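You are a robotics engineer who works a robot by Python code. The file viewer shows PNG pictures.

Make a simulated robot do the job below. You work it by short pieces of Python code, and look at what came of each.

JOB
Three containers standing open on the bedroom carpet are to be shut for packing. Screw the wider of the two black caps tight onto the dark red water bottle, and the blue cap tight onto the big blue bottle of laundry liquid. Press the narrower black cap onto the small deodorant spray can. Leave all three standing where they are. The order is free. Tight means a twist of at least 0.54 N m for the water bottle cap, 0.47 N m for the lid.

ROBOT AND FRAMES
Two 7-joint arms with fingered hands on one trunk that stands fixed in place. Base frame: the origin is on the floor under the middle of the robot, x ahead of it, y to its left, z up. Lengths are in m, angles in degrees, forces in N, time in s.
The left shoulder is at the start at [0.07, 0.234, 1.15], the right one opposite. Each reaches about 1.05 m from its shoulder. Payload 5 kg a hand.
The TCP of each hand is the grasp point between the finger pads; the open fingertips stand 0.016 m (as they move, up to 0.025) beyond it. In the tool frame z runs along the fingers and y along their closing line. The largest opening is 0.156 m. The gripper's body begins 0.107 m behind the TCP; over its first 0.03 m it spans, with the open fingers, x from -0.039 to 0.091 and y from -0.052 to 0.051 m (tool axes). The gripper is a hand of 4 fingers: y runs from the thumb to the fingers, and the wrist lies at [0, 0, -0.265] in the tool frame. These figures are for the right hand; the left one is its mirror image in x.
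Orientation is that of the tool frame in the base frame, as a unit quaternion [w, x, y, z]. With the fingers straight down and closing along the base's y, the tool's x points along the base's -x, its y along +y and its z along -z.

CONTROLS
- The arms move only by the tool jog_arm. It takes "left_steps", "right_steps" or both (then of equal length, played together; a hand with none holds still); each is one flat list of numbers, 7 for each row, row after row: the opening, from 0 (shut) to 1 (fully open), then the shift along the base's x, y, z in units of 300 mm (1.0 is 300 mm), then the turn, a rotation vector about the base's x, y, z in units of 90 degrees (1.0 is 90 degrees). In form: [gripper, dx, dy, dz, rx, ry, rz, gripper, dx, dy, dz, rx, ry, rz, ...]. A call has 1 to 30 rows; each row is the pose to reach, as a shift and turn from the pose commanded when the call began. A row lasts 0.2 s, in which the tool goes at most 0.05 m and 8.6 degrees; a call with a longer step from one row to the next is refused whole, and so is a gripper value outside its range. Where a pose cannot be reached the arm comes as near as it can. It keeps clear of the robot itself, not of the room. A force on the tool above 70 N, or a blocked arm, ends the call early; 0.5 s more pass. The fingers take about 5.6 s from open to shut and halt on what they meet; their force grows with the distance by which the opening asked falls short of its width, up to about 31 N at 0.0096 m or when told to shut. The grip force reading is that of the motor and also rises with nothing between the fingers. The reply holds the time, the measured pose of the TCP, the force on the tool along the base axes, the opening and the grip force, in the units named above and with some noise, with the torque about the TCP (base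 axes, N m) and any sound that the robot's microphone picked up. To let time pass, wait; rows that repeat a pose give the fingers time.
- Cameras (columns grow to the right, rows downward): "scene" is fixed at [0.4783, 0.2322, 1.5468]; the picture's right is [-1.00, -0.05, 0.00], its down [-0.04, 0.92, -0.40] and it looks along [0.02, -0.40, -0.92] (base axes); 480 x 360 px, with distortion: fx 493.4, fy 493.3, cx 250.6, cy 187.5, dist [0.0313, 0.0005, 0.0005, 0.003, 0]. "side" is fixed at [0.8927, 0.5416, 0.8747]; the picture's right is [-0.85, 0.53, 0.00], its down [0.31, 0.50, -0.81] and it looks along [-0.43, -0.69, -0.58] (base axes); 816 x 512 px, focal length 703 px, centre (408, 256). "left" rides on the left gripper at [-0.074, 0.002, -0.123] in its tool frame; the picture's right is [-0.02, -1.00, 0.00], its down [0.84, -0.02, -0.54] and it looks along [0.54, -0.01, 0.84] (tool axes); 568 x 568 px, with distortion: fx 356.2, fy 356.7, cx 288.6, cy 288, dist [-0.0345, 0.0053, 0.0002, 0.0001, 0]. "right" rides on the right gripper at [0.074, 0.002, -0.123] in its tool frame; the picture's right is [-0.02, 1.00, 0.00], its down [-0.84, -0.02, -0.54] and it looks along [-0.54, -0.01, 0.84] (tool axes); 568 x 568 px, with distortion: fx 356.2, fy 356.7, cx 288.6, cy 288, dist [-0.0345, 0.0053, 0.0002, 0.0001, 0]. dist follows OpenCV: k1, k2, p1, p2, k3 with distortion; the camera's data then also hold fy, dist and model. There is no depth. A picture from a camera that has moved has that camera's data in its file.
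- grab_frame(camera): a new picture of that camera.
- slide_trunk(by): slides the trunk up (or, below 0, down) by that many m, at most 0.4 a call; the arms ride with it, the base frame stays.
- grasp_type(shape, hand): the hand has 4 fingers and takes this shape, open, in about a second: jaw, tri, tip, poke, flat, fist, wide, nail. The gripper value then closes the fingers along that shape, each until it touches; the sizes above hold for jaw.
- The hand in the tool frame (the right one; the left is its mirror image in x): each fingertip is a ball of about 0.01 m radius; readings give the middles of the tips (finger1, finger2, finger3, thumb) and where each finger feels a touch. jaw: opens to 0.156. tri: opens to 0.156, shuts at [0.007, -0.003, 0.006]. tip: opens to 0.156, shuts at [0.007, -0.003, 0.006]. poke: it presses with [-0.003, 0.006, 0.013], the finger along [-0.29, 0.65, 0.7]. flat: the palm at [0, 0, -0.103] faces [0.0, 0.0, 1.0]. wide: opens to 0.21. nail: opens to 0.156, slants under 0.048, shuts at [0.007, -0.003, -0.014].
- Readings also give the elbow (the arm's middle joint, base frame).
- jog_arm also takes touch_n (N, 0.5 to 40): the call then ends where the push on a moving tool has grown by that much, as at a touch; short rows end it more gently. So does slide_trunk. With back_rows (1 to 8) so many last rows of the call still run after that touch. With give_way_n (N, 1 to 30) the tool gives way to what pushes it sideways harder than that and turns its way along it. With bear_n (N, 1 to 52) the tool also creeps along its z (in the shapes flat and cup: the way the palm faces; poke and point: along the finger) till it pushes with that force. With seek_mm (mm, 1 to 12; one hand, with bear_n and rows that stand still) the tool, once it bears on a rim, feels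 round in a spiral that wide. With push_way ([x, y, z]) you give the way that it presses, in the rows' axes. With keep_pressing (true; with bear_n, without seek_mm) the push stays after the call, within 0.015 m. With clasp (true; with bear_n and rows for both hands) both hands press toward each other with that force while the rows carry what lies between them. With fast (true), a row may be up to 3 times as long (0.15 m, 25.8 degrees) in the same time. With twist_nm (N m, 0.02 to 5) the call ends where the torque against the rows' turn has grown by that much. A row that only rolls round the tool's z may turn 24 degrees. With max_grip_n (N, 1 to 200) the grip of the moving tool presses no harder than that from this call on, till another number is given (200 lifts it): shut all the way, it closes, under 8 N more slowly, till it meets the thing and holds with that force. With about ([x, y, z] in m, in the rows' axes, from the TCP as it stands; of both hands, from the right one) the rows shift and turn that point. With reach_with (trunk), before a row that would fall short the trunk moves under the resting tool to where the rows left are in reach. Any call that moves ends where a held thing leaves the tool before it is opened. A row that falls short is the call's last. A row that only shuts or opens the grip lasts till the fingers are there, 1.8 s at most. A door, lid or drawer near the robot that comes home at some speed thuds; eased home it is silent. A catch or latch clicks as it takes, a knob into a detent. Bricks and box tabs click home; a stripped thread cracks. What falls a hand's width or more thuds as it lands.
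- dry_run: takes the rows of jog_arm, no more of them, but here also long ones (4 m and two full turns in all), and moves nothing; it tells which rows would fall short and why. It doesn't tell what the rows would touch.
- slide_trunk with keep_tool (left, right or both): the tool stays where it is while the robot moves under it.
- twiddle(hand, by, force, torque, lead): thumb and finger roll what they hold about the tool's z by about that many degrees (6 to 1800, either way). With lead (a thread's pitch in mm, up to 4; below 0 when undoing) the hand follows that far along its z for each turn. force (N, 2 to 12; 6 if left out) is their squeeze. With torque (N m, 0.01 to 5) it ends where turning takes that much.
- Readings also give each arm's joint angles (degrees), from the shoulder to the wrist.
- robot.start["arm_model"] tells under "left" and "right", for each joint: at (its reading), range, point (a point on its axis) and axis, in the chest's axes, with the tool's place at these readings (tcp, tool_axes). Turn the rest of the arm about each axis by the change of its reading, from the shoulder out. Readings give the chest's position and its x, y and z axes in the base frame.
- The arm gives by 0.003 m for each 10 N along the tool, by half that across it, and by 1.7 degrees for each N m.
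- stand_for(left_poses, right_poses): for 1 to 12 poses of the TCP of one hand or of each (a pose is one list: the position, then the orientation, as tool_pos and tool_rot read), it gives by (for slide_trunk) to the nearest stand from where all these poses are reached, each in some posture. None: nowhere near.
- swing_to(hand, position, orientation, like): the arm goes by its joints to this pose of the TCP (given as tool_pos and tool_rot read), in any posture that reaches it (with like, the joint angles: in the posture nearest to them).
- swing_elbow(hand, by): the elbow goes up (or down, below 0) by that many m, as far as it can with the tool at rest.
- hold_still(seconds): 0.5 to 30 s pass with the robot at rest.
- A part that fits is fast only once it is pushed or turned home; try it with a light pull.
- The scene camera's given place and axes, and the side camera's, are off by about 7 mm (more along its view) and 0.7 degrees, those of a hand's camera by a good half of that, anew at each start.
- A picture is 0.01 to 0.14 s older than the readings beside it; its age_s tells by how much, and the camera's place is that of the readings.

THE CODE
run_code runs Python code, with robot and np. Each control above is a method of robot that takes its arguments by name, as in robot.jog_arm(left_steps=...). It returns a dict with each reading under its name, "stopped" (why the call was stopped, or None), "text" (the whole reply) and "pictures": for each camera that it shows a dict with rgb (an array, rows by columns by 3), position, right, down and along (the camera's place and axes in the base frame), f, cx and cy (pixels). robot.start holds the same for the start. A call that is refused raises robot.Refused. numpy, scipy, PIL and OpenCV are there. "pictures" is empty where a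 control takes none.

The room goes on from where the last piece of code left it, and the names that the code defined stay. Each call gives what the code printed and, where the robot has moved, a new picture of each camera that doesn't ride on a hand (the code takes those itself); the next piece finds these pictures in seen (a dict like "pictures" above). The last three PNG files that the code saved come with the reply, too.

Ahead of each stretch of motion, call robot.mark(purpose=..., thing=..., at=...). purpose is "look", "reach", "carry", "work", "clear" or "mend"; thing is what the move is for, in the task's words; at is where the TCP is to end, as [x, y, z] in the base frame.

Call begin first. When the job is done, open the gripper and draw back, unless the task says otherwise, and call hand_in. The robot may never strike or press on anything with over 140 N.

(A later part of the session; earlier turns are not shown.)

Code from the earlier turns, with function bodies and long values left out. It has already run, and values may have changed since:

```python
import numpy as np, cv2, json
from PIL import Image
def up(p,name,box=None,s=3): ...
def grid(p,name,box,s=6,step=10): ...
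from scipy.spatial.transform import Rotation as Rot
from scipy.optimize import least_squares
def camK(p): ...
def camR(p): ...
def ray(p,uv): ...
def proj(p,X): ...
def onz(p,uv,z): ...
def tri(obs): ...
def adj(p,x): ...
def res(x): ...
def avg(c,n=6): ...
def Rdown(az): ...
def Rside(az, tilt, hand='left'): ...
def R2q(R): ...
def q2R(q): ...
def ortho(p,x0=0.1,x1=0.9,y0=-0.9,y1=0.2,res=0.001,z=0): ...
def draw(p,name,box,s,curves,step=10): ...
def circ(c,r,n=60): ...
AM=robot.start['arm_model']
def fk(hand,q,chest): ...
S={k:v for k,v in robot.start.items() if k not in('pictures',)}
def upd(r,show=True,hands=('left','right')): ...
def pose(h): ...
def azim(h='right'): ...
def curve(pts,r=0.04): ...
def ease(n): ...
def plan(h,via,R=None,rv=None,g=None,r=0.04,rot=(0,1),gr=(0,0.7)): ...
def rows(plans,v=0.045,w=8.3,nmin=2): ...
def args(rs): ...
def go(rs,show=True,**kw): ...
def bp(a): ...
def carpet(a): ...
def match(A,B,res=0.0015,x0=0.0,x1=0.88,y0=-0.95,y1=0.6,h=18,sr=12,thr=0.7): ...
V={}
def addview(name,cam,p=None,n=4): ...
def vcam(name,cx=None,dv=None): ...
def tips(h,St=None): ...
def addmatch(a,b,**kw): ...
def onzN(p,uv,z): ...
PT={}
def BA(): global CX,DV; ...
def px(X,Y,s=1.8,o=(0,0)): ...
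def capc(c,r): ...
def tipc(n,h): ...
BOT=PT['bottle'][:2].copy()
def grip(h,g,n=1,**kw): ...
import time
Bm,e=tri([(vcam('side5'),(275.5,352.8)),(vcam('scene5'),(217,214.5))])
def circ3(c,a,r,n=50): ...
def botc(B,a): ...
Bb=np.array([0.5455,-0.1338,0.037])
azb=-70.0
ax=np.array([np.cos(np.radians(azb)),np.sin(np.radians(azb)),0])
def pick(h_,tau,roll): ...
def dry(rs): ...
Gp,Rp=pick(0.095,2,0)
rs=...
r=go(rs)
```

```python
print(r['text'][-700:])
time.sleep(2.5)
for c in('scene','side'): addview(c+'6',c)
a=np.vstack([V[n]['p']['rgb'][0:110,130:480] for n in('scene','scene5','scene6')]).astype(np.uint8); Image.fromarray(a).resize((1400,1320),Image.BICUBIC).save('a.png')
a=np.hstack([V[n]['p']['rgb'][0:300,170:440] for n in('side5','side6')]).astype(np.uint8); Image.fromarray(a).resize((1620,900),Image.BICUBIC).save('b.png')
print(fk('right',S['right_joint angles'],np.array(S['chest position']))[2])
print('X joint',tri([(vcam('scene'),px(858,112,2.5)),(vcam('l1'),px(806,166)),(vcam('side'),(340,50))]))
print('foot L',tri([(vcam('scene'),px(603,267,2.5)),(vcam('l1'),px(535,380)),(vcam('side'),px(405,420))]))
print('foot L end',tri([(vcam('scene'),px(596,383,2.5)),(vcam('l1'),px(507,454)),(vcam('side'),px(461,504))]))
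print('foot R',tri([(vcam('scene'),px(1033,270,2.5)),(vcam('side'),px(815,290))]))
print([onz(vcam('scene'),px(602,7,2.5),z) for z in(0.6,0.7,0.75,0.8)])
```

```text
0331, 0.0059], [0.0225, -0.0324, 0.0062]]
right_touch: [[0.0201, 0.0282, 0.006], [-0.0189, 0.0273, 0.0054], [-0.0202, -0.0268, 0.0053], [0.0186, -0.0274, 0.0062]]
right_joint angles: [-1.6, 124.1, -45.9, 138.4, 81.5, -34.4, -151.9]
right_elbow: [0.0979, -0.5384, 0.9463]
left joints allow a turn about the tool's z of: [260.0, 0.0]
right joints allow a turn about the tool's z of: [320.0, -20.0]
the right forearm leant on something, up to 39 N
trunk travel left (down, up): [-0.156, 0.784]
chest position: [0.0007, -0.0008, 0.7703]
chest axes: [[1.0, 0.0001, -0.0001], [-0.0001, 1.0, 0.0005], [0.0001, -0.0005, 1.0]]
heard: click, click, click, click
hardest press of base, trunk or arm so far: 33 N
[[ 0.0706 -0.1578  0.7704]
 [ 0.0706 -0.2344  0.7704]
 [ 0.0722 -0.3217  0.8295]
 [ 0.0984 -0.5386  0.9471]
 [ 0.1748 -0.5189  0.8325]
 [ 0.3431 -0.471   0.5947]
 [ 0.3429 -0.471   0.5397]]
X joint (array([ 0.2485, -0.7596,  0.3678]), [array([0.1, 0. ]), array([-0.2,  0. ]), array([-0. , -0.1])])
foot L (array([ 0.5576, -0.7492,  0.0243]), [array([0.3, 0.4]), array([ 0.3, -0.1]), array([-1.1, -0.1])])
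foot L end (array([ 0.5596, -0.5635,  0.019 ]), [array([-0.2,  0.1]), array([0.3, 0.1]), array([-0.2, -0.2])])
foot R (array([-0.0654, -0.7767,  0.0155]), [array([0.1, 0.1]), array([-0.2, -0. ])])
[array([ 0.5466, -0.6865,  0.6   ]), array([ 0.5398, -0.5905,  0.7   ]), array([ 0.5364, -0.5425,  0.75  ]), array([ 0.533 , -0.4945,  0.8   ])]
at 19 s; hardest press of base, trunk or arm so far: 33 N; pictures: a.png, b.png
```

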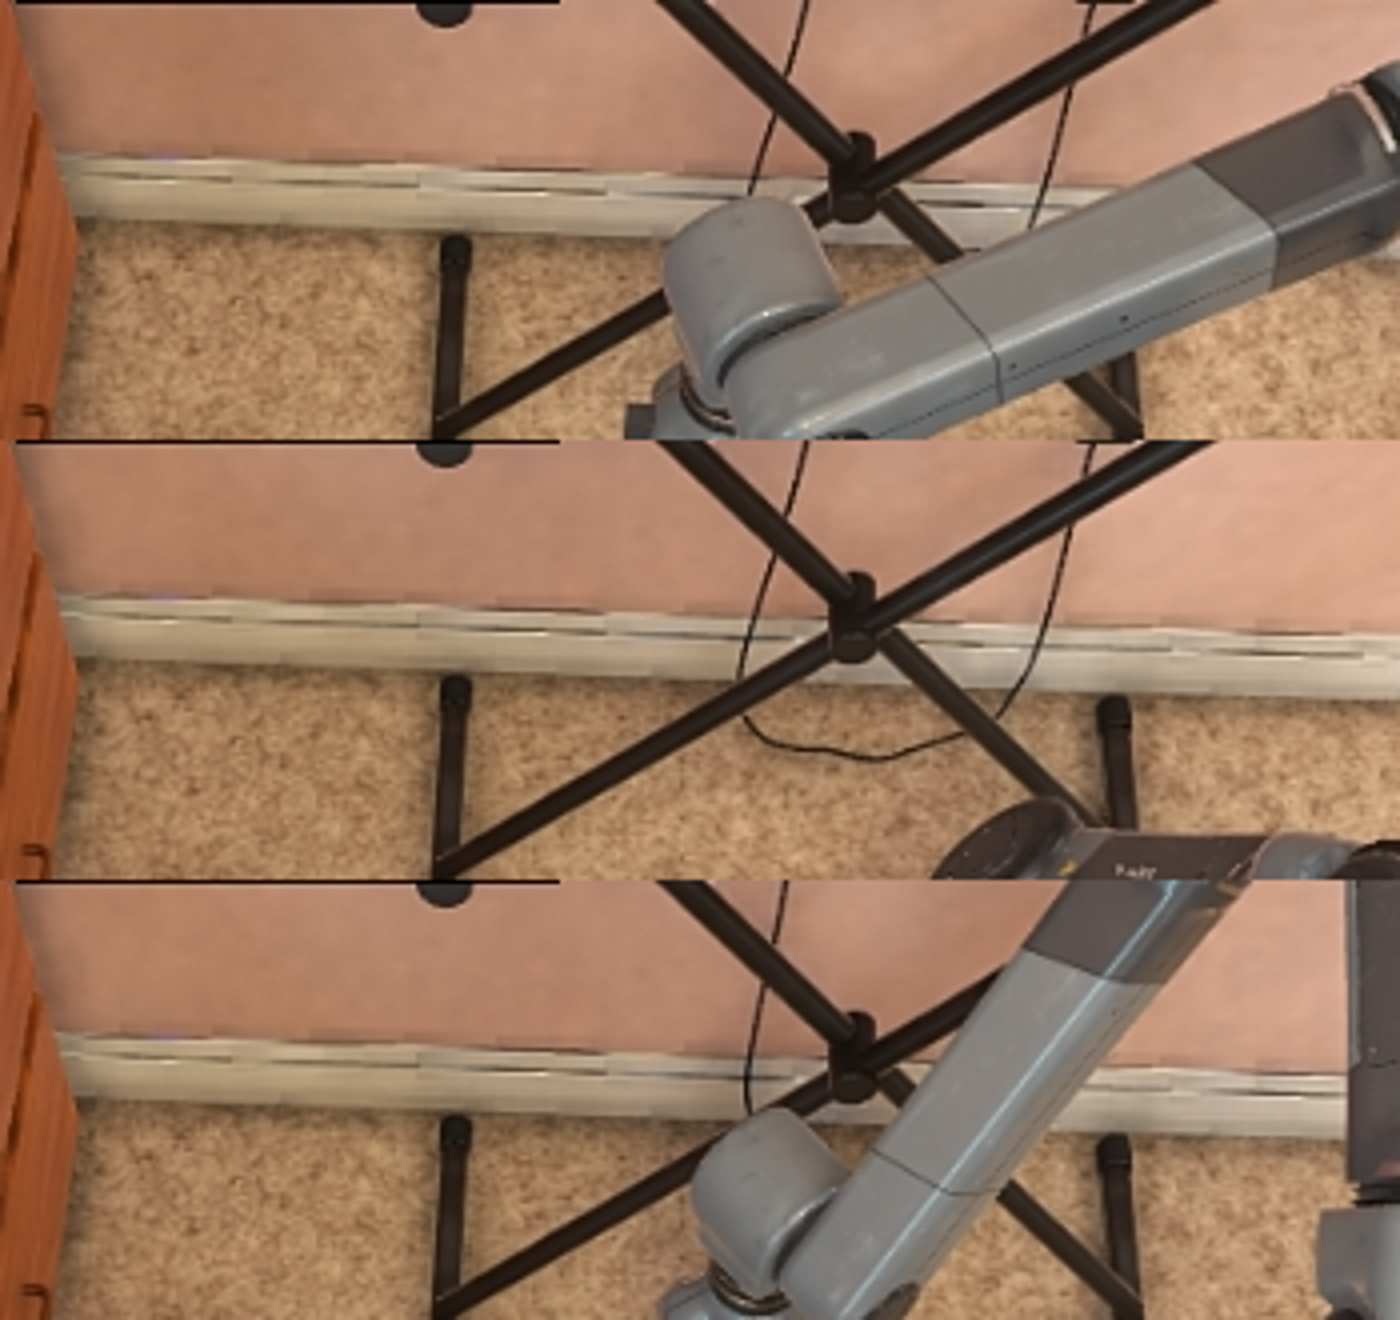

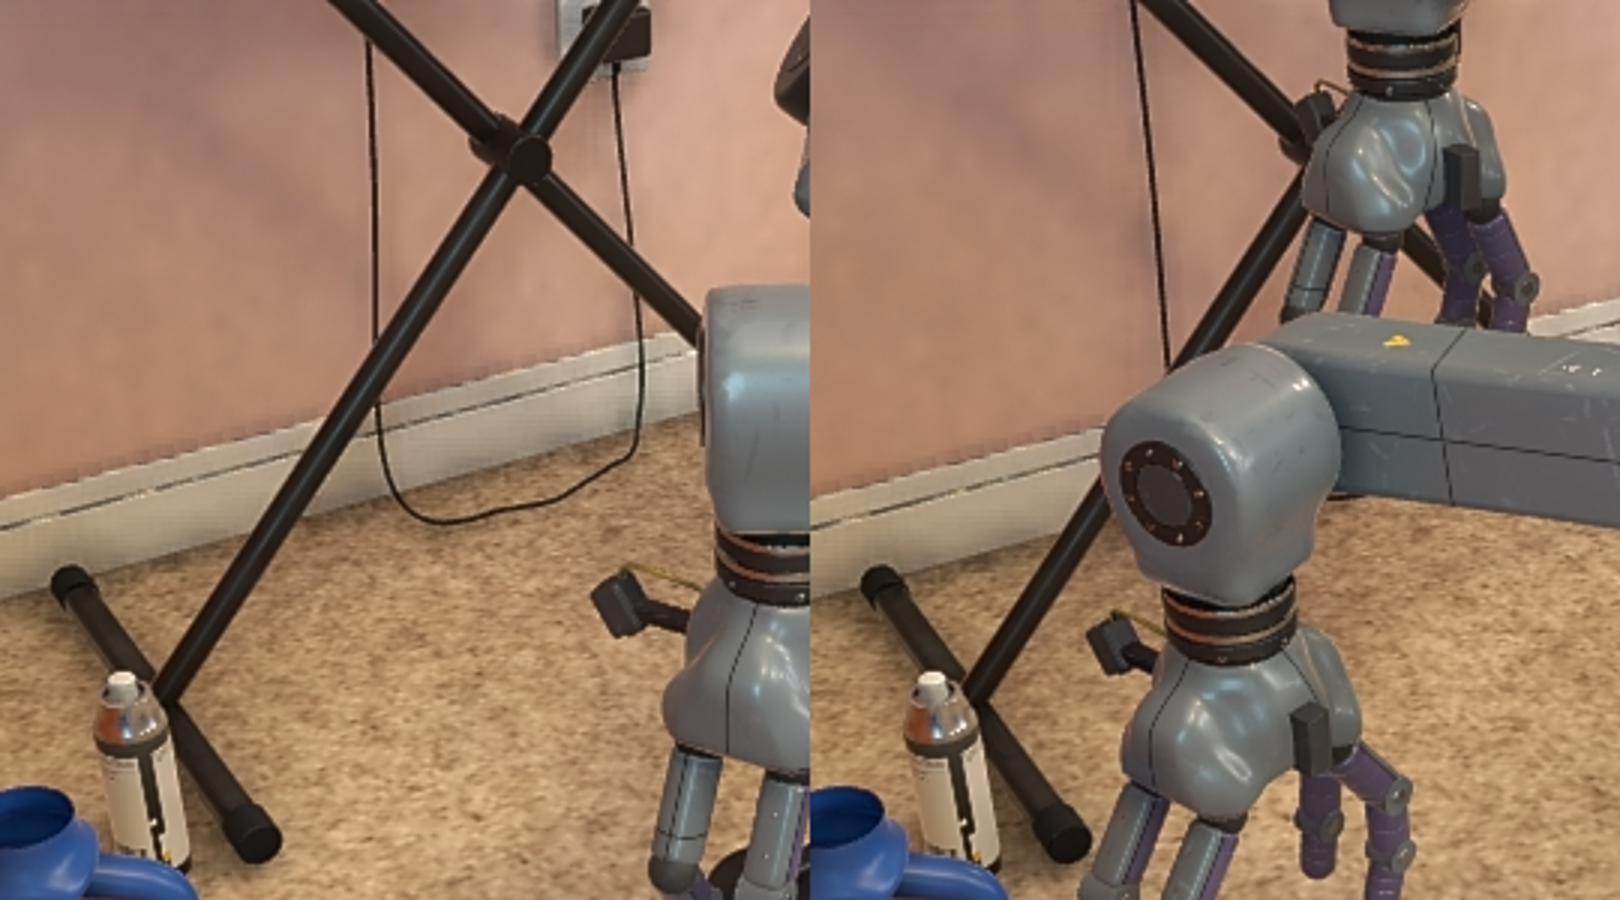

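```python
def trace(n,ys,xfun,w=4):
    g=V[n]['p']['rgb'].mean(2); out=[]
    for y in ys:
        x0=int(round(xfun(y))); seg=g[y,x0-w:x0+w+1]; bg=np.linspace(seg[0],seg[-1],len(seg)); d=np.clip(bg-seg,0,None)
        if min(seg[0],seg[-1])>90 and d.max()>25 and (d>0.5*d.max()).sum()<=3: out.append((x0-w+(d**2@np.arange(len(d)))/(d**2).sum(),y))
    return np.array(out)
TS={'5':(trace('side5',range(12,125),lambda y:292+y*0.025),trace('scene5',range(2,45),lambda y:331-y*0.29)),
    '6':(trace('side6',range(8,118),lambda y:277.5+y*0.093),trace('scene6',range(2,42),lambda y:326-y*0.2))}
CL={}
for k,(a,b) in TS.items():
    print(k,len(a),len(b)); fa=np.polyfit(a[:,1],a[:,0],1); fb=np.polyfit(b[:,1],b[:,0],1); print(fa,fb,np.std(np.polyval(fa,a[:,1])-a[:,0]),np.std(np.polyval(fb,b[:,1])-b[:,0]))
    pl=[]
    for n,f,ys in(('side',fa,(0,120)),('scene',fb,(0,45))):
        o,v1=ray(vcam(n),(np.polyval(f,ys[0]),ys[0]));_,v2=ray(vcam(n),(np.polyval(f,ys[1]),ys[1])); nn=np.cross(v1,v2); pl.append((nn,nn@o))
    CL[k]=np.array([np.linalg.solve(np.array([pl[0][0],pl[1][0],[0,0,1]]),[pl[0][1],pl[1][1],z]) for z in(0.1,0.3,0.45,0.75)]); print(CL[k])
print(CL['6']-CL['5'])
print('wall',onz(vcam('scene'),(200,56),0),onz(vcam('scene'),(440,64),0))
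```

```text
5 91 28
[  0.0256 292.4245] [ -0.3035 331.5323] 0.27104866911345243 0.11823705642957759
[[ 0.301  -0.9189  0.1   ]
 [ 0.2861 -0.9208  0.3   ]
 [ 0.2749 -0.9223  0.45  ]
 [ 0.2525 -0.9252  0.75  ]]
6 110 24
[  0.0954 277.6714] [ -0.2142 326.1941] 0.2412093635306012 0.1046402850879546
[[ 0.2926 -0.9706  0.1   ]
 [ 0.2877 -0.9798  0.3   ]
 [ 0.2841 -0.9867  0.45  ]
 [ 0.2768 -1.0004  0.75  ]]
[[-0.0085 -0.0518  0.    ]
 [ 0.0016 -0.059   0.    ]
 [ 0.0091 -0.0644  0.    ]
 [ 0.0243 -0.0752  0.    ]]
wall [ 0.7295 -0.9876  0.    ] [-0.1894 -0.9861  0.    ]
at 19 s; hardest press of base, trunk or arm so far: 33 N; pictures: none, as the robot has not moved
```

```python
def ik(h,p,R,chest,q0,elbow=None,w=0.02):
    rg=np.array(AM[h]['range'])
    def f(q):
        t,Rt,pts=fk(h,q,chest); e=[(t-p)*100,Rot.from_matrix(Rt@R.T).as_rotvec()*30,(q-q0)*1e-4]
        if elbow is not None: e.append((pts[3]-elbow)*100*w)
        return np.concatenate(e)
    so=least_squares(f,np.clip(q0,rg[:,0]+1,rg[:,1]-1),bounds=(rg[:,0],rg[:,1])); t,Rt,pts=fk(h,so.x,chest)
    return so.x,np.linalg.norm(t-p),pts[3]
ch=np.array([0,0,1.10]); park=np.array([0.44,-0.48,0.585])
qp,e,el=ik('right',park,Rdown(205),ch,np.array([-10,35,0,110,30,-90,-120.]),elbow=np.array([0.03,-0.41,0.80])); print(qp,e,el)
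q0=np.array(S['right_joint angles'])
for t in np.linspace(0,1,11):
    T_,R_,pts=fk('right',q0+(qp-q0)*t,ch); print(round(t,1),T_,R_[:,2],'elbow',pts[3],'wrist',pts[5],'cam',T_+R_@[0.091,0,-0.12])
```

```text
[ -15.8944   28.6523   11.9649  114.1257   31.1468 -100.8156 -113.2599] 5.158142902883464e-06 [ 0.0173 -0.408   0.7979]
0.0 [ 0.3412 -0.4699  0.6598] [-0.0045  0.0011 -1.    ] elbow [ 0.0977 -0.5378  1.2768] wrist [ 0.3424 -0.4702  0.9244] cam [ 0.358  -0.5596  0.7796]
0.1 [ 0.3802 -0.4346  0.6456] [ 0.0213  0.0231 -0.9995] elbow [ 0.1017 -0.562   1.2253] wrist [ 0.3746 -0.4407  0.91  ] cam [ 0.3956 -0.5266  0.7638]
0.2 [ 0.4202 -0.4044  0.6396] [ 0.0644  0.0381 -0.9972] elbow [ 0.1026 -0.5778  1.1708] wrist [ 0.4032 -0.4145  0.9035] cam [ 0.4291 -0.4984  0.7569]
0.3 [ 0.4589 -0.3825  0.6406] [ 0.1171  0.0456 -0.9921] elbow [ 0.1004 -0.5849  1.1148] wrist [ 0.428  -0.3946  0.9031] cam [ 0.4569 -0.4781  0.7569]
0.4 [ 0.4936 -0.3714  0.6461] [ 0.1702  0.0441 -0.9844] elbow [ 0.0952 -0.5832  1.0588] wrist [ 0.4486 -0.3831  0.9066] cam [ 0.477  -0.4676  0.7609]
0.5 [ 0.521  -0.3727  0.6527] [ 0.2133  0.0324 -0.9764] elbow [ 0.087  -0.5728  1.0043] wrist [ 0.4646 -0.3813  0.911 ] cam [ 0.4875 -0.4672  0.7651]
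0.6 [ 0.5375 -0.3861  0.6561] [ 0.2365  0.0118 -0.9716] elbow [ 0.0762 -0.5541  0.9525] wrist [ 0.4749 -0.3893  0.9132] cam [ 0.4867 -0.4755  0.7662]
0.7 [ 0.5397 -0.409   0.6527] [ 0.2307 -0.0123 -0.973 ] elbow [ 0.0632 -0.5275  0.9049] wrist [ 0.4787 -0.4058  0.9101] cam [ 0.4732 -0.4895  0.7613]
0.8 [ 0.525  -0.4367  0.6397] [ 0.1898 -0.0305 -0.9814] elbow [ 0.0487 -0.4938  0.8626] wrist [ 0.4748 -0.4287  0.8994] cam [ 0.4466 -0.5046  0.7489]
0.9 [ 0.4918 -0.4627  0.6166] [ 0.1118 -0.0305 -0.9933] elbow [ 0.0331 -0.4536  0.8266] wrist [ 0.4622 -0.4547  0.8794] cam [ 0.4075 -0.5158  0.7295]
1.0 [ 0.44  -0.48   0.585] [-0.  0. -1.] elbow [ 0.0173 -0.408   0.7979] wrist [ 0.44   -0.48    0.8496] cam [ 0.3575 -0.5185  0.705 ]
at 19 s; hardest press of base, trunk or arm so far: 33 N; pictures: none, as the robot has not moved
```

```python
robot.mark(purpose='mend',thing='wider black cap',at=[0.44,-0.48,0.585])
r=upd(robot.slide_trunk(by=0.33),hands=('right',))
if not any('leant' in k for k in r) and not r['stopped']:
    r=upd(robot.swing_to(hand='right',position=[0.44,-0.48,0.585],orientation=R2q(Rdown(205)),like=[float(x) for x in qp]))
addview('l7','left'); addview('r7','right'); addview('side7','side'); addview('scene7','scene')
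up(V['r7']['p'],'a.png',s=1.5); draw(vcam('l7'),'b.png',(0,0,568,568),2,botc(Bb,ax),50)
```

```text
stopped: None clock 24.2 chest [0.0011, -0.0003, 1.0985] {'hardest press of base, trunk or arm so far': '33 N'}
   right {'tool_pos': [0.3396, -0.47, 0.6593], 'tool_rot': [-0.001, 0.768, -0.64, 0.001], 'ft_force': [-0.7, 0.0, -0.1], 'wrist_torque': [-0.03, -0.01, -0.02], 'width': 0.0486, 'grasp_force': 25.1, 'shape': 'jaw', 'fingertips': [[0.0222, 0.0339, 0.0063], [-0.0222, 0.0344, 0.0044], [-0.0222, -0.0331, 0.0059], [0.0225, -0.0324, 0.0062]], 'touch': [[0.02, 0.027, 0.0059], [-0.0196, 0.0277, 0.007], [-0.02, -0.0266, 0.0059], [0.0193, -0.0274, 0.006]], 'joint angles': [-1.6, 124.5, -46.3, 138.7, 80.8, -33.6, -151.5], 'elbow': [0.0965, -0.5372, 1.28]}
stopped: None clock 30.1 chest [0.0011, -0.0002, 1.099] {'hardest press of base, trunk or arm so far': '33 N'}
   left {'tool_pos': [0.5749, -0.2202, 0.5184], 'tool_rot': [0.002, 0.577, 0.817, -0.005], 'ft_force': [0.1, -0.1, -0.3], 'wrist_torque': [0.02, -0.02, 0.0], 'width': 0.1148, 'grasp_force': 0.0, 'shape': 'jaw', 'fingertips': [[-0.0227, 0.0648, 0.0064], [0.0221, 0.0646, 0.0069], [0.0217, -0.0674, 0.0066], [-0.0215, -0.0658, 0.0054]], 'joint angles': [44.3, -15.3, -73.2, 50.5, 38.7, -81.3, 82.4], 'elbow': [0.3064, 0.109, 0.8704]}
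   right {'tool_pos': [0.4401, -0.4807, 0.5846], 'tool_rot': [0.001, -0.216, 0.976, -0.001], 'ft_force': [0.3, 0.5, -0.9], 'wrist_torque': [0.01, 0.01, 0.01], 'width': 0.0486, 'grasp_force': 24.6, 'shape': 'jaw', 'fingertips': [[0.0222, 0.0339, 0.0063], [-0.0222, 0.0344, 0.0044], [-0.0222, -0.0331, 0.0059], [0.0225, -0.0324, 0.0062]], 'touch': [[0.0206, 0.028, 0.0066], [-0.0187, 0.0279, 0.0056], [-0.0194, -0.0274, 0.0065], [0.0188, -0.0273, 0.0056]], 'joint angles': [-16.9, 30.5, 11.5, 114.5, 32.7, -99.7, -111.8], 'elbow': [0.0099, -0.4178, 0.8069]}
at 30 s; hardest press of base, trunk or arm so far: 33 N; pictures: scene, side, a.png, b.png
```

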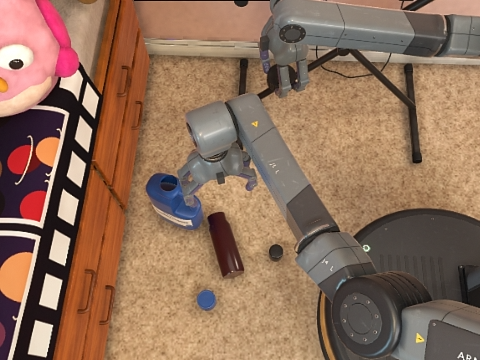

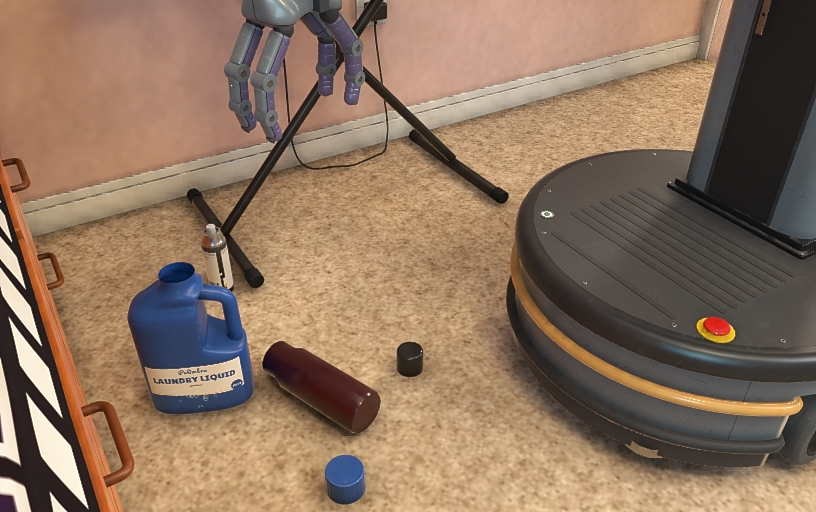

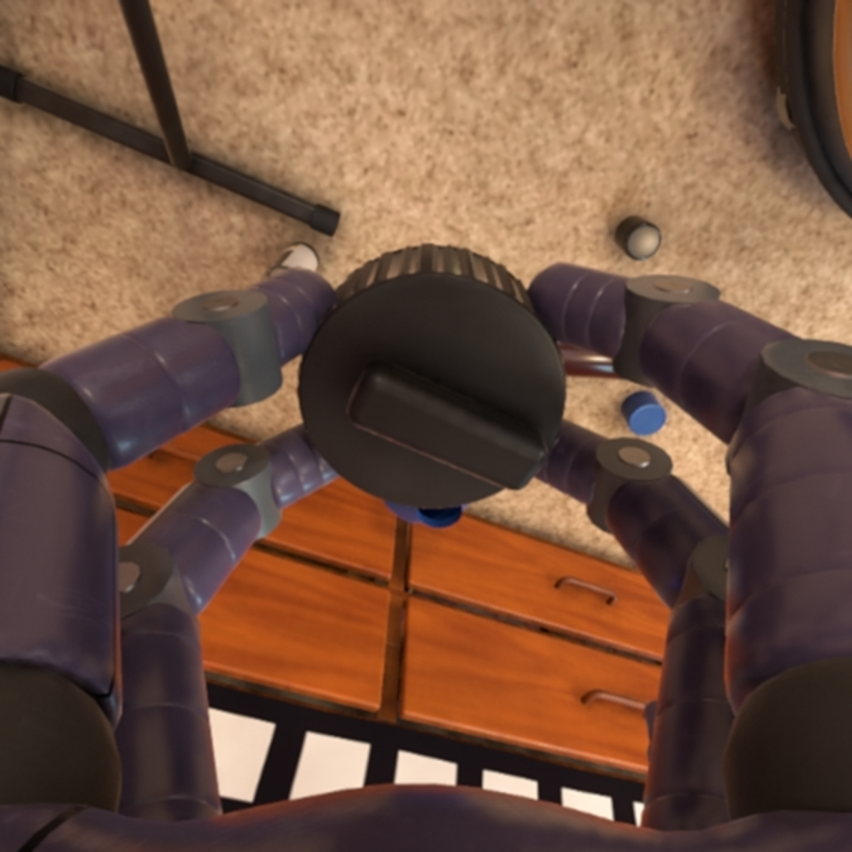

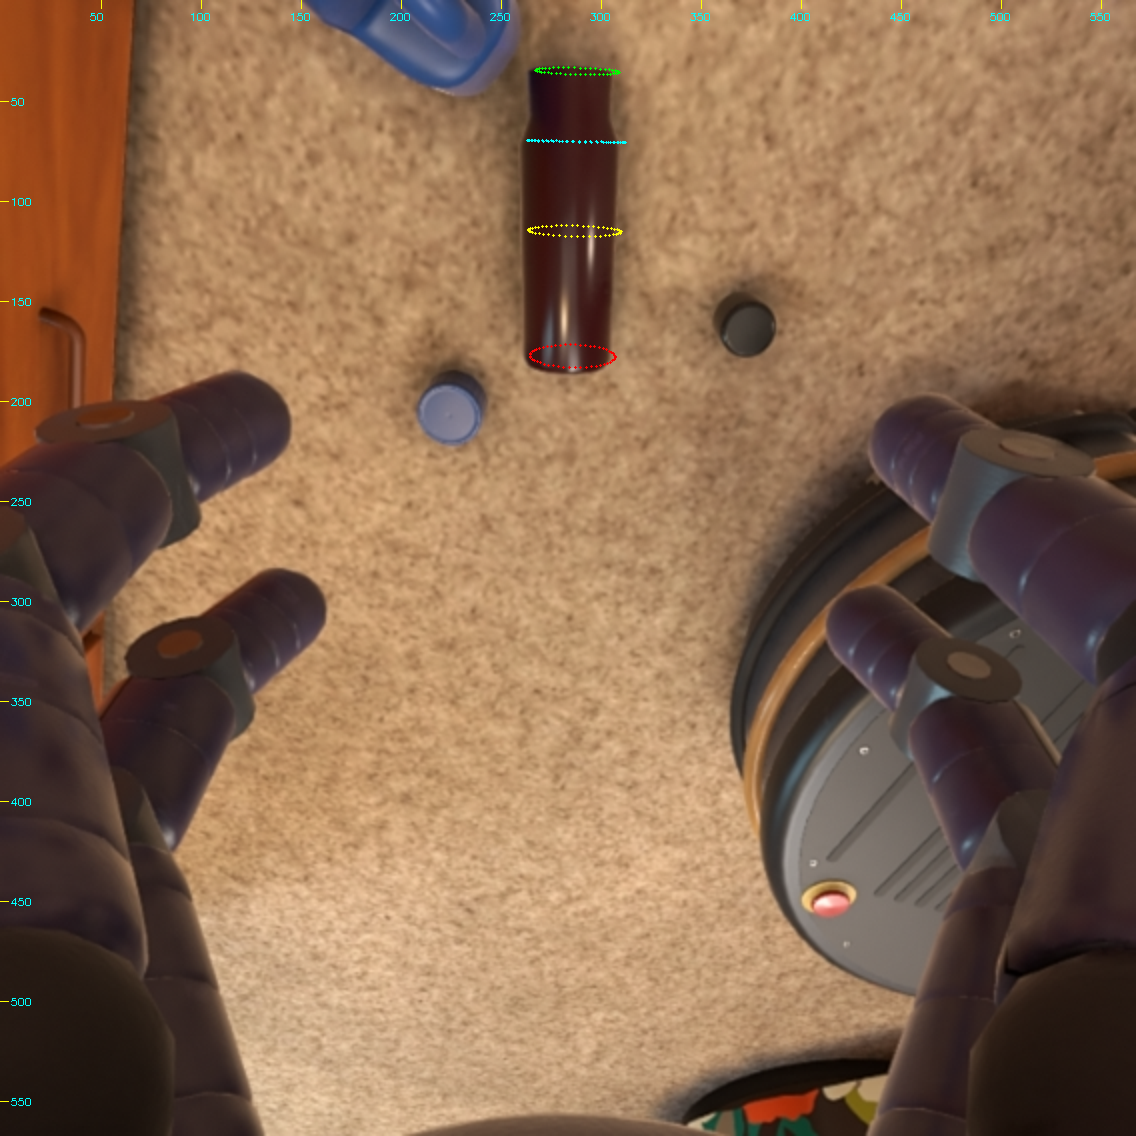

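```python
robot.mark(purpose='mend',thing='dark red water bottle',at=[0.578,-0.22,0.041])
r=upd(robot.slide_trunk(by=-0.39))
addview('l8','left')
nrm=np.array([-ax[1],ax[0],0]); Bb2=Bb+nrm*0.005
draw(vcam('l8'),'a.png',(0,0,568,568),2,botc(Bb2,ax)+[(circ(t-[0,0,0.087],0.01,16),(255,255,255)) for t in tips('left')],50)
T=pose('left')[0]; print('off',(Bb2-T)@nrm,'h',(T-Bb2)@ax)
dry(rows({'left':plan('left',[T+nrm*0.007-ax*0.001])}))
```

```text
stopped: None clock 35.1 chest [0.0009, -0.0006, 0.7092] {'hardest press of base, trunk or arm so far': '33 N'}
   left {'tool_pos': [0.5744, -0.221, 0.1298], 'tool_rot': [0.002, 0.577, 0.817, -0.005], 'ft_force': [-0.4, -0.3, 0.7], 'wrist_torque': [-0.03, 0.0, 0.01], 'width': 0.1148, 'grasp_force': 0.0, 'shape': 'jaw', 'fingertips': [[-0.0227, 0.0648, 0.0064], [0.0221, 0.0646, 0.0069], [0.0217, -0.0674, 0.0066], [-0.0215, -0.0658, 0.0054]], 'joint angles': [44.3, -15.2, -73.2, 50.9, 38.7, -81.4, 82.5], 'elbow': [0.3104, 0.1143, 0.4791]}
   right {'tool_pos': [0.4397, -0.4807, 0.1962], 'tool_rot': [0.002, -0.216, 0.976, -0.001], 'ft_force': [0.6, 0.2, -0.4], 'wrist_torque': [-0.04, 0.01, -0.03], 'width': 0.0486, 'grasp_force': 25.2, 'shape': 'jaw', 'fingertips': [[0.0222, 0.0339, 0.0063], [-0.0222, 0.0344, 0.0044], [-0.0222, -0.0331, 0.0059], [0.0225, -0.0324, 0.0062]], 'touch': [[0.0201, 0.0285, 0.006], [-0.0188, 0.0286, 0.0058], [-0.0195, -0.0273, 0.0054], [0.0188, -0.0272, 0.0057]], 'joint angles': [-16.9, 30.4, 11.6, 114.7, 32.6, -99.9, -111.8], 'elbow': [0.0155, -0.4154, 0.4114]}
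off 0.007667039757285511 h 0.09182557867464304
2 rows: every row is in reach
at 35 s; hardest press of base, trunk or arm so far: 33 N; pictures: scene, side, a.png
```

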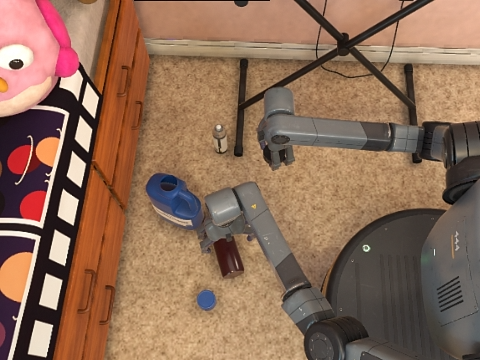

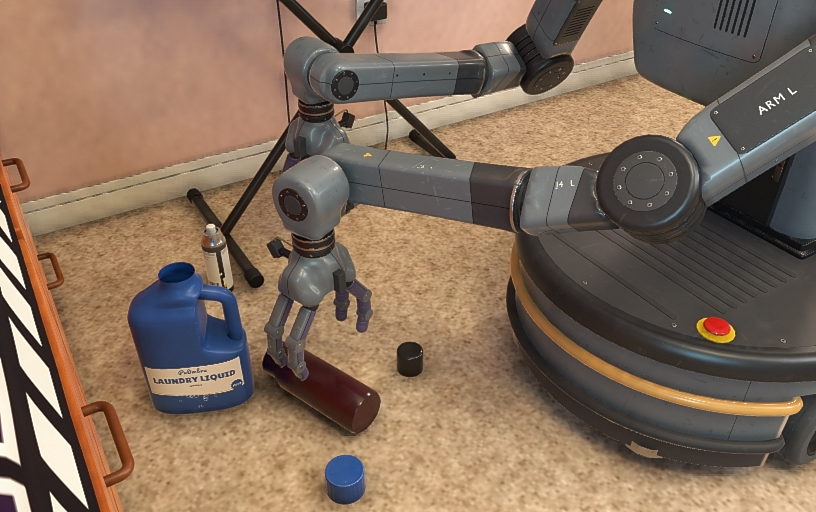

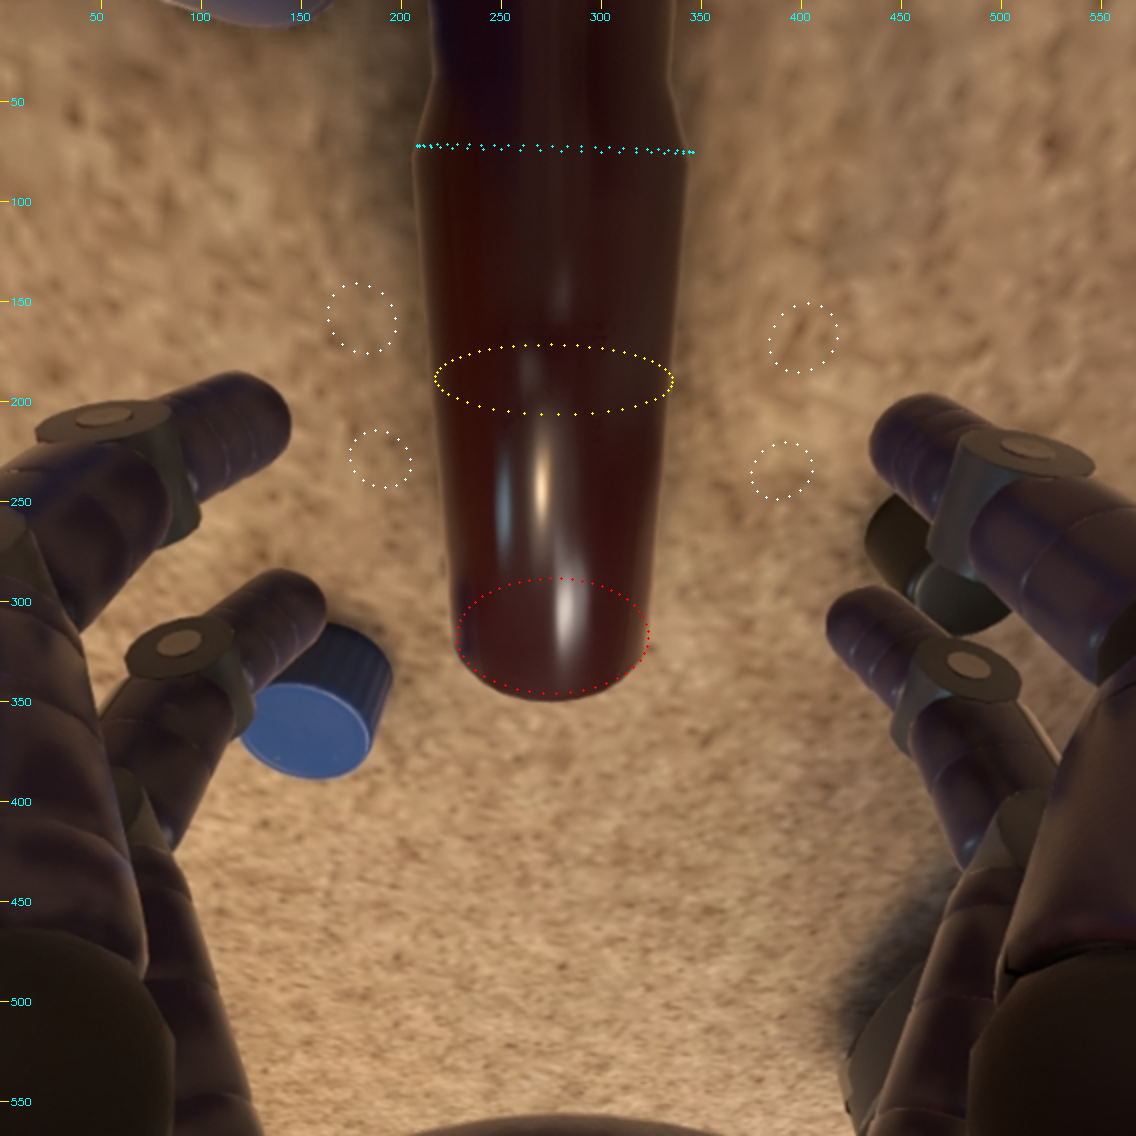

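```python
r=upd(robot.slide_trunk(by=-0.088),hands=('left',))
print(robot.dry_run(left_steps=[0.72,0,0,0,0,0,0])['text']); print(tips('left'))
T=pose('left')[0]
rs=rows({'left':plan('left',[T+nrm*0.008],g=0.6,gr=(0,1))},nmin=3); dry(rs)
r=go(rs)
r=grip('left',0.0,n=2,max_grip_n=28)
addview('l9','left')
draw(vcam('l9'),'a.png',(0,0,568,568),2,botc(Bb2,ax)+tipc('l9','left'),50)
```

```text
stopped: None clock 36.8 chest [-0.0005, -0.0001, 0.6208] {'hardest press of base, trunk or arm so far': '33 N'}
   left {'tool_pos': [0.5745, -0.2211, 0.0409], 'tool_rot': [0.002, 0.577, 0.817, -0.005], 'ft_force': [-0.2, 0.2, -0.1], 'wrist_torque': [0.01, -0.04, 0.01], 'width': 0.1148, 'grasp_force': 0.0, 'shape': 'jaw', 'fingertips': [[-0.0227, 0.0648, 0.0064], [0.0221, 0.0646, 0.0069], [0.0217, -0.0674, 0.0066], [-0.0215, -0.0658, 0.0054]], 'joint angles': [44.1, -15.2, -73.0, 50.8, 38.4, -81.5, 82.3], 'elbow': [0.3067, 0.1135, 0.3893]}
every row is in reach
left fingertips at the last pose, as now bent (base frame): [[0.643, -0.22, 0.034], [0.629, -0.178, 0.033], [0.504, -0.222, 0.034], [0.52, -0.263, 0.035]]
[[ 0.6431 -0.2209  0.0343]
 [ 0.628  -0.1787  0.0334]
 [ 0.5037 -0.2233  0.0345]
 [ 0.5197 -0.2634  0.0361]]
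3 rows: every row is in reach
stopped: None clock 37.8 chest [-0.0006, -0.0001, 0.6207] {'hardest press of base, trunk or arm so far': '33 N'}
   left {'tool_pos': [0.582, -0.2178, 0.0422], 'tool_rot': [0.002, 0.577, 0.817, -0.005], 'ft_force': [0.1, 0.1, 0.4], 'wrist_torque': [-0.03, 0.0, 0.0], 'width': 0.098, 'grasp_force': 0.1, 'shape': 'jaw', 'fingertips': [[-0.0214, 0.0575, 0.0076], [0.0222, 0.0574, 0.0074], [0.0218, -0.0566, 0.0064], [-0.0225, -0.0581, 0.0061]], 'joint angles': [44.8, -15.6, -72.5, 49.3, 38.8, -81.1, 81.3], 'elbow': [0.3085, 0.1061, 0.3957], "joints allow a turn about the tool's z of": [260.0, 0.0]}
stopped: None clock 39.3 chest [-0.0006, -0.0001, 0.6207] {'hardest press of base, trunk or arm so far': '33 N'}
   left {'tool_pos': [0.5838, -0.2183, 0.0416], 'tool_rot': [0.002, 0.577, 0.817, -0.005], 'ft_force': [-0.7, -0.1, 0.4], 'mean force': [0.13, -0.01, -0.07], 'wrist_torque': [-0.03, 0.0, -0.03], 'width': 0.0666, 'grasp_force': 27.7, 'shape': 'jaw', 'fingertips': [[-0.0216, 0.0421, 0.0061], [0.0219, 0.0407, 0.0057], [0.022, -0.0425, 0.0061], [-0.0217, -0.0435, 0.0059]], 'touch': [[-0.0218, 0.036, 0.0048], [0.0217, 0.0362, 0.0041], [0.0218, -0.0369, 0.0052], [-0.0224, -0.0361, 0.0059]], 'joint angles': [44.8, -15.6, -72.6, 49.3, 38.8, -81.0, 81.3], 'elbow': [0.3108, 0.1102, 0.3919], "joints allow a turn about the tool's z of": [260.0, 0.0]}
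at 39 s; hardest press of base, trunk or arm so far: 33 N; pictures: scene, side, a.png
```

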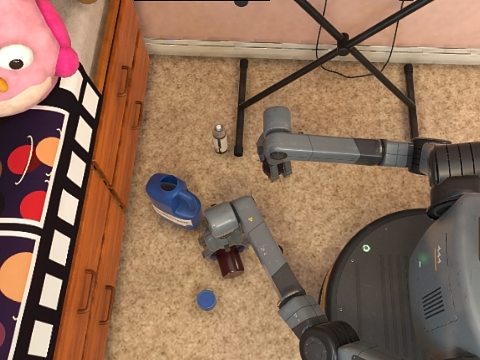

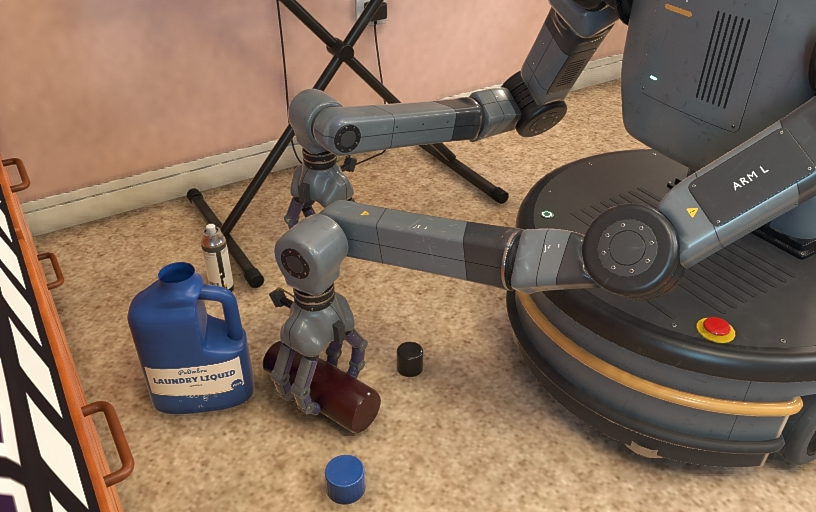

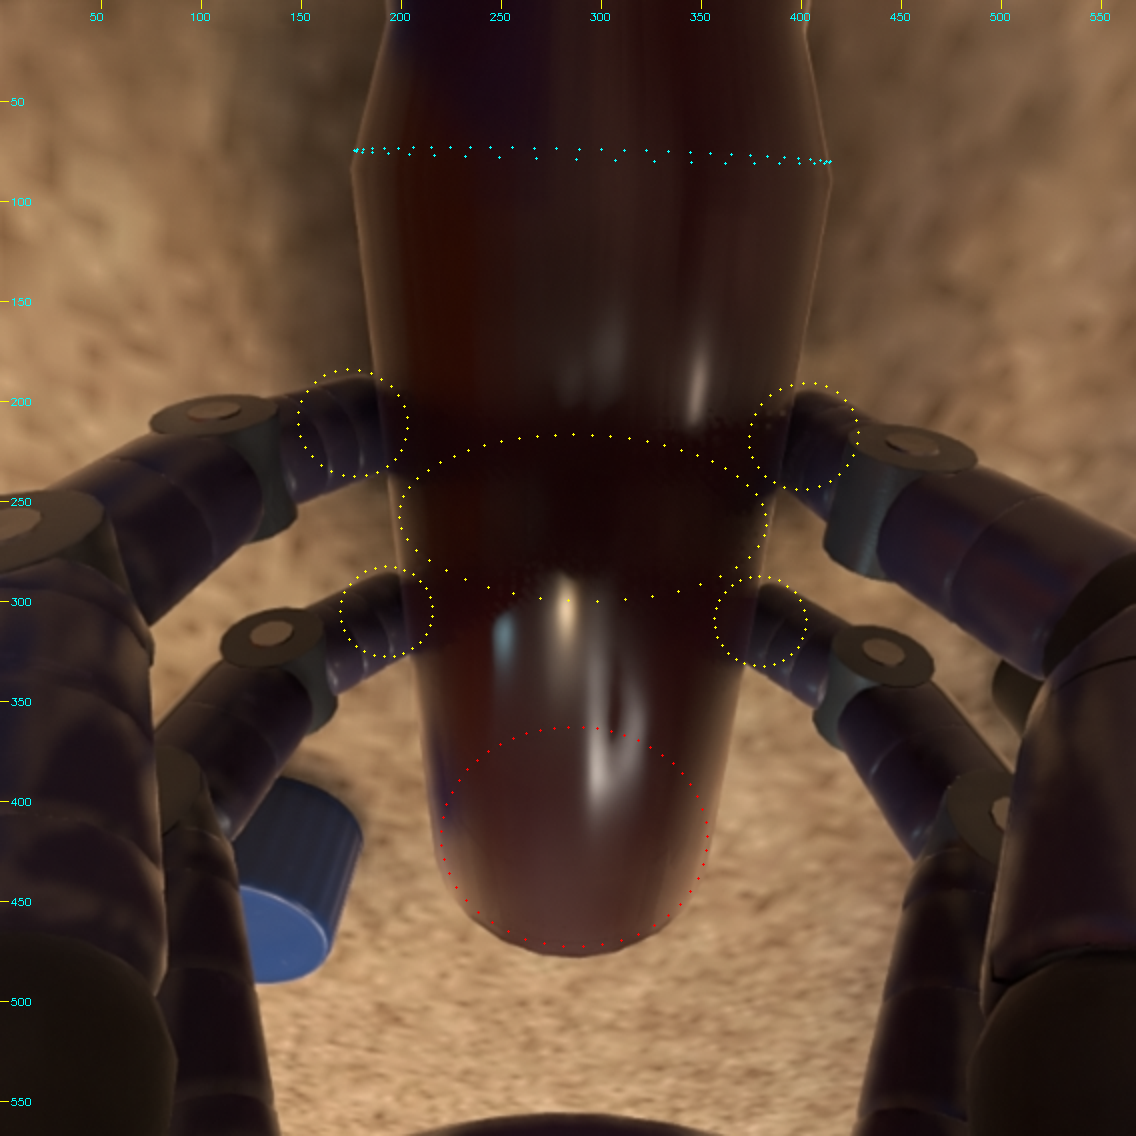

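```python
T,R=pose('left'); Bt=R.T@(Bb2-ax*0.001-T); At=R.T@ax; print(Bt,At)
RL=Rside(-76,0)
# make the held bottle's axis vertical
v=np.cross(RL@At,[0,0,1]); RL=Rot.from_rotvec(v).as_matrix()@RL
Lg=np.r_[BOT,0.001]-RL@Bt; print(Lg)
robot.mark(purpose='mend',thing='dark red water bottle',at=[float(x) for x in Lg])
r=upd(robot.slide_trunk(by=0.145),hands=('left',))
def dry(rs):
    t=' | '.join(l for l in robot.dry_run(**args(rs))['text'].split('\n') if 'fingertips' not in l); print(len(list(rs.values())[0]),'rows:',t); return t.startswith('every row')
rs=rows({'left':plan('left',[Lg+[0,0,0.06],Lg+[0,0,0.012]],R=RL,rot=(0,0.9))},v=0.03,w=7.5)
if S['left_width']>0.06 and dry(rs): r=go(rs)
for c in('left','side','scene','right'): addview(c+'10',c)
T,R=pose('left'); cb=botc(T+R@Bt,R@At); print(T+R@Bt,R@At)
draw(vcam('left10'),'a.png',(0,0,568,568),2,cb,50);draw(vcam('side10'),'b.png',(370,280,490,440),7,cb);draw(vcam('scene10'),'c.png',(235,245,300,305),14,cb)
```

```text
[ 0.0935 -0.0028  0.0038] [-0.9999  0.0081  0.009 ]
[ 0.4537 -0.1034  0.0945]
stopped: None clock 41.7 chest [0.0002, -0.0001, 0.7657] {'hardest press of base, trunk or arm so far': '33 N'}
   left {'tool_pos': [0.5821, -0.217, 0.1859], 'tool_rot': [0.002, 0.577, 0.817, -0.005], 'ft_force': [0.2, -0.5, -0.6], 'wrist_torque': [-0.02, 0.01, -0.04], 'width': 0.0666, 'grasp_force': 28.3, 'shape': 'jaw', 'fingertips': [[-0.0216, 0.0421, 0.0061], [0.0219, 0.0407, 0.0057], [0.022, -0.0425, 0.0061], [-0.0217, -0.0435, 0.0059]], 'touch': [[-0.0213, 0.0359, 0.0057], [0.0219, 0.0356, 0.0035], [0.0221, -0.0376, 0.0059], [-0.0222, -0.0367, 0.0061]], 'joint angles': [45.0, -15.6, -72.9, 49.3, 39.2, -80.9, 81.4], 'elbow': [0.3086, 0.1086, 0.5404]}
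15 rows: every row is in reach
stopped: None clock 45.4 chest [-0.0002, -0.0, 0.7663] {'hardest press of base, trunk or arm so far': '33 N'}
   left {'tool_pos': [0.4549, -0.1041, 0.1083], 'tool_rot': [0.563, 0.434, 0.553, -0.435], 'ft_force': [-0.3, -0.3, -1.7], 'wrist_torque': [0.03, 0.0, 0.03], 'width': 0.0666, 'grasp_force': 27.9, 'shape': 'jaw', 'fingertips': [[-0.0216, 0.0421, 0.0061], [0.0219, 0.0407, 0.0057], [0.022, -0.0425, 0.0061], [-0.0217, -0.0435, 0.0059]], 'touch': [[-0.0221, 0.0356, 0.0043], [0.0221, 0.036, 0.004], [0.0222, -0.0379, 0.005], [-0.0218, -0.037, 0.0062]], 'joint angles': [4.5, 10.9, -30.8, 56.4, 127.6, -61.0, -41.3], 'elbow': [0.1221, 0.2797, 0.4219], "joints allow a turn about the tool's z of": [60.0, -220.0]}
[ 0.4541 -0.1094  0.0148] [-0.0002  0.0031  1.    ]
at 45 s; hardest press of base, trunk or arm so far: 33 N; pictures: scene, side, a.png, b.png, c.png
```

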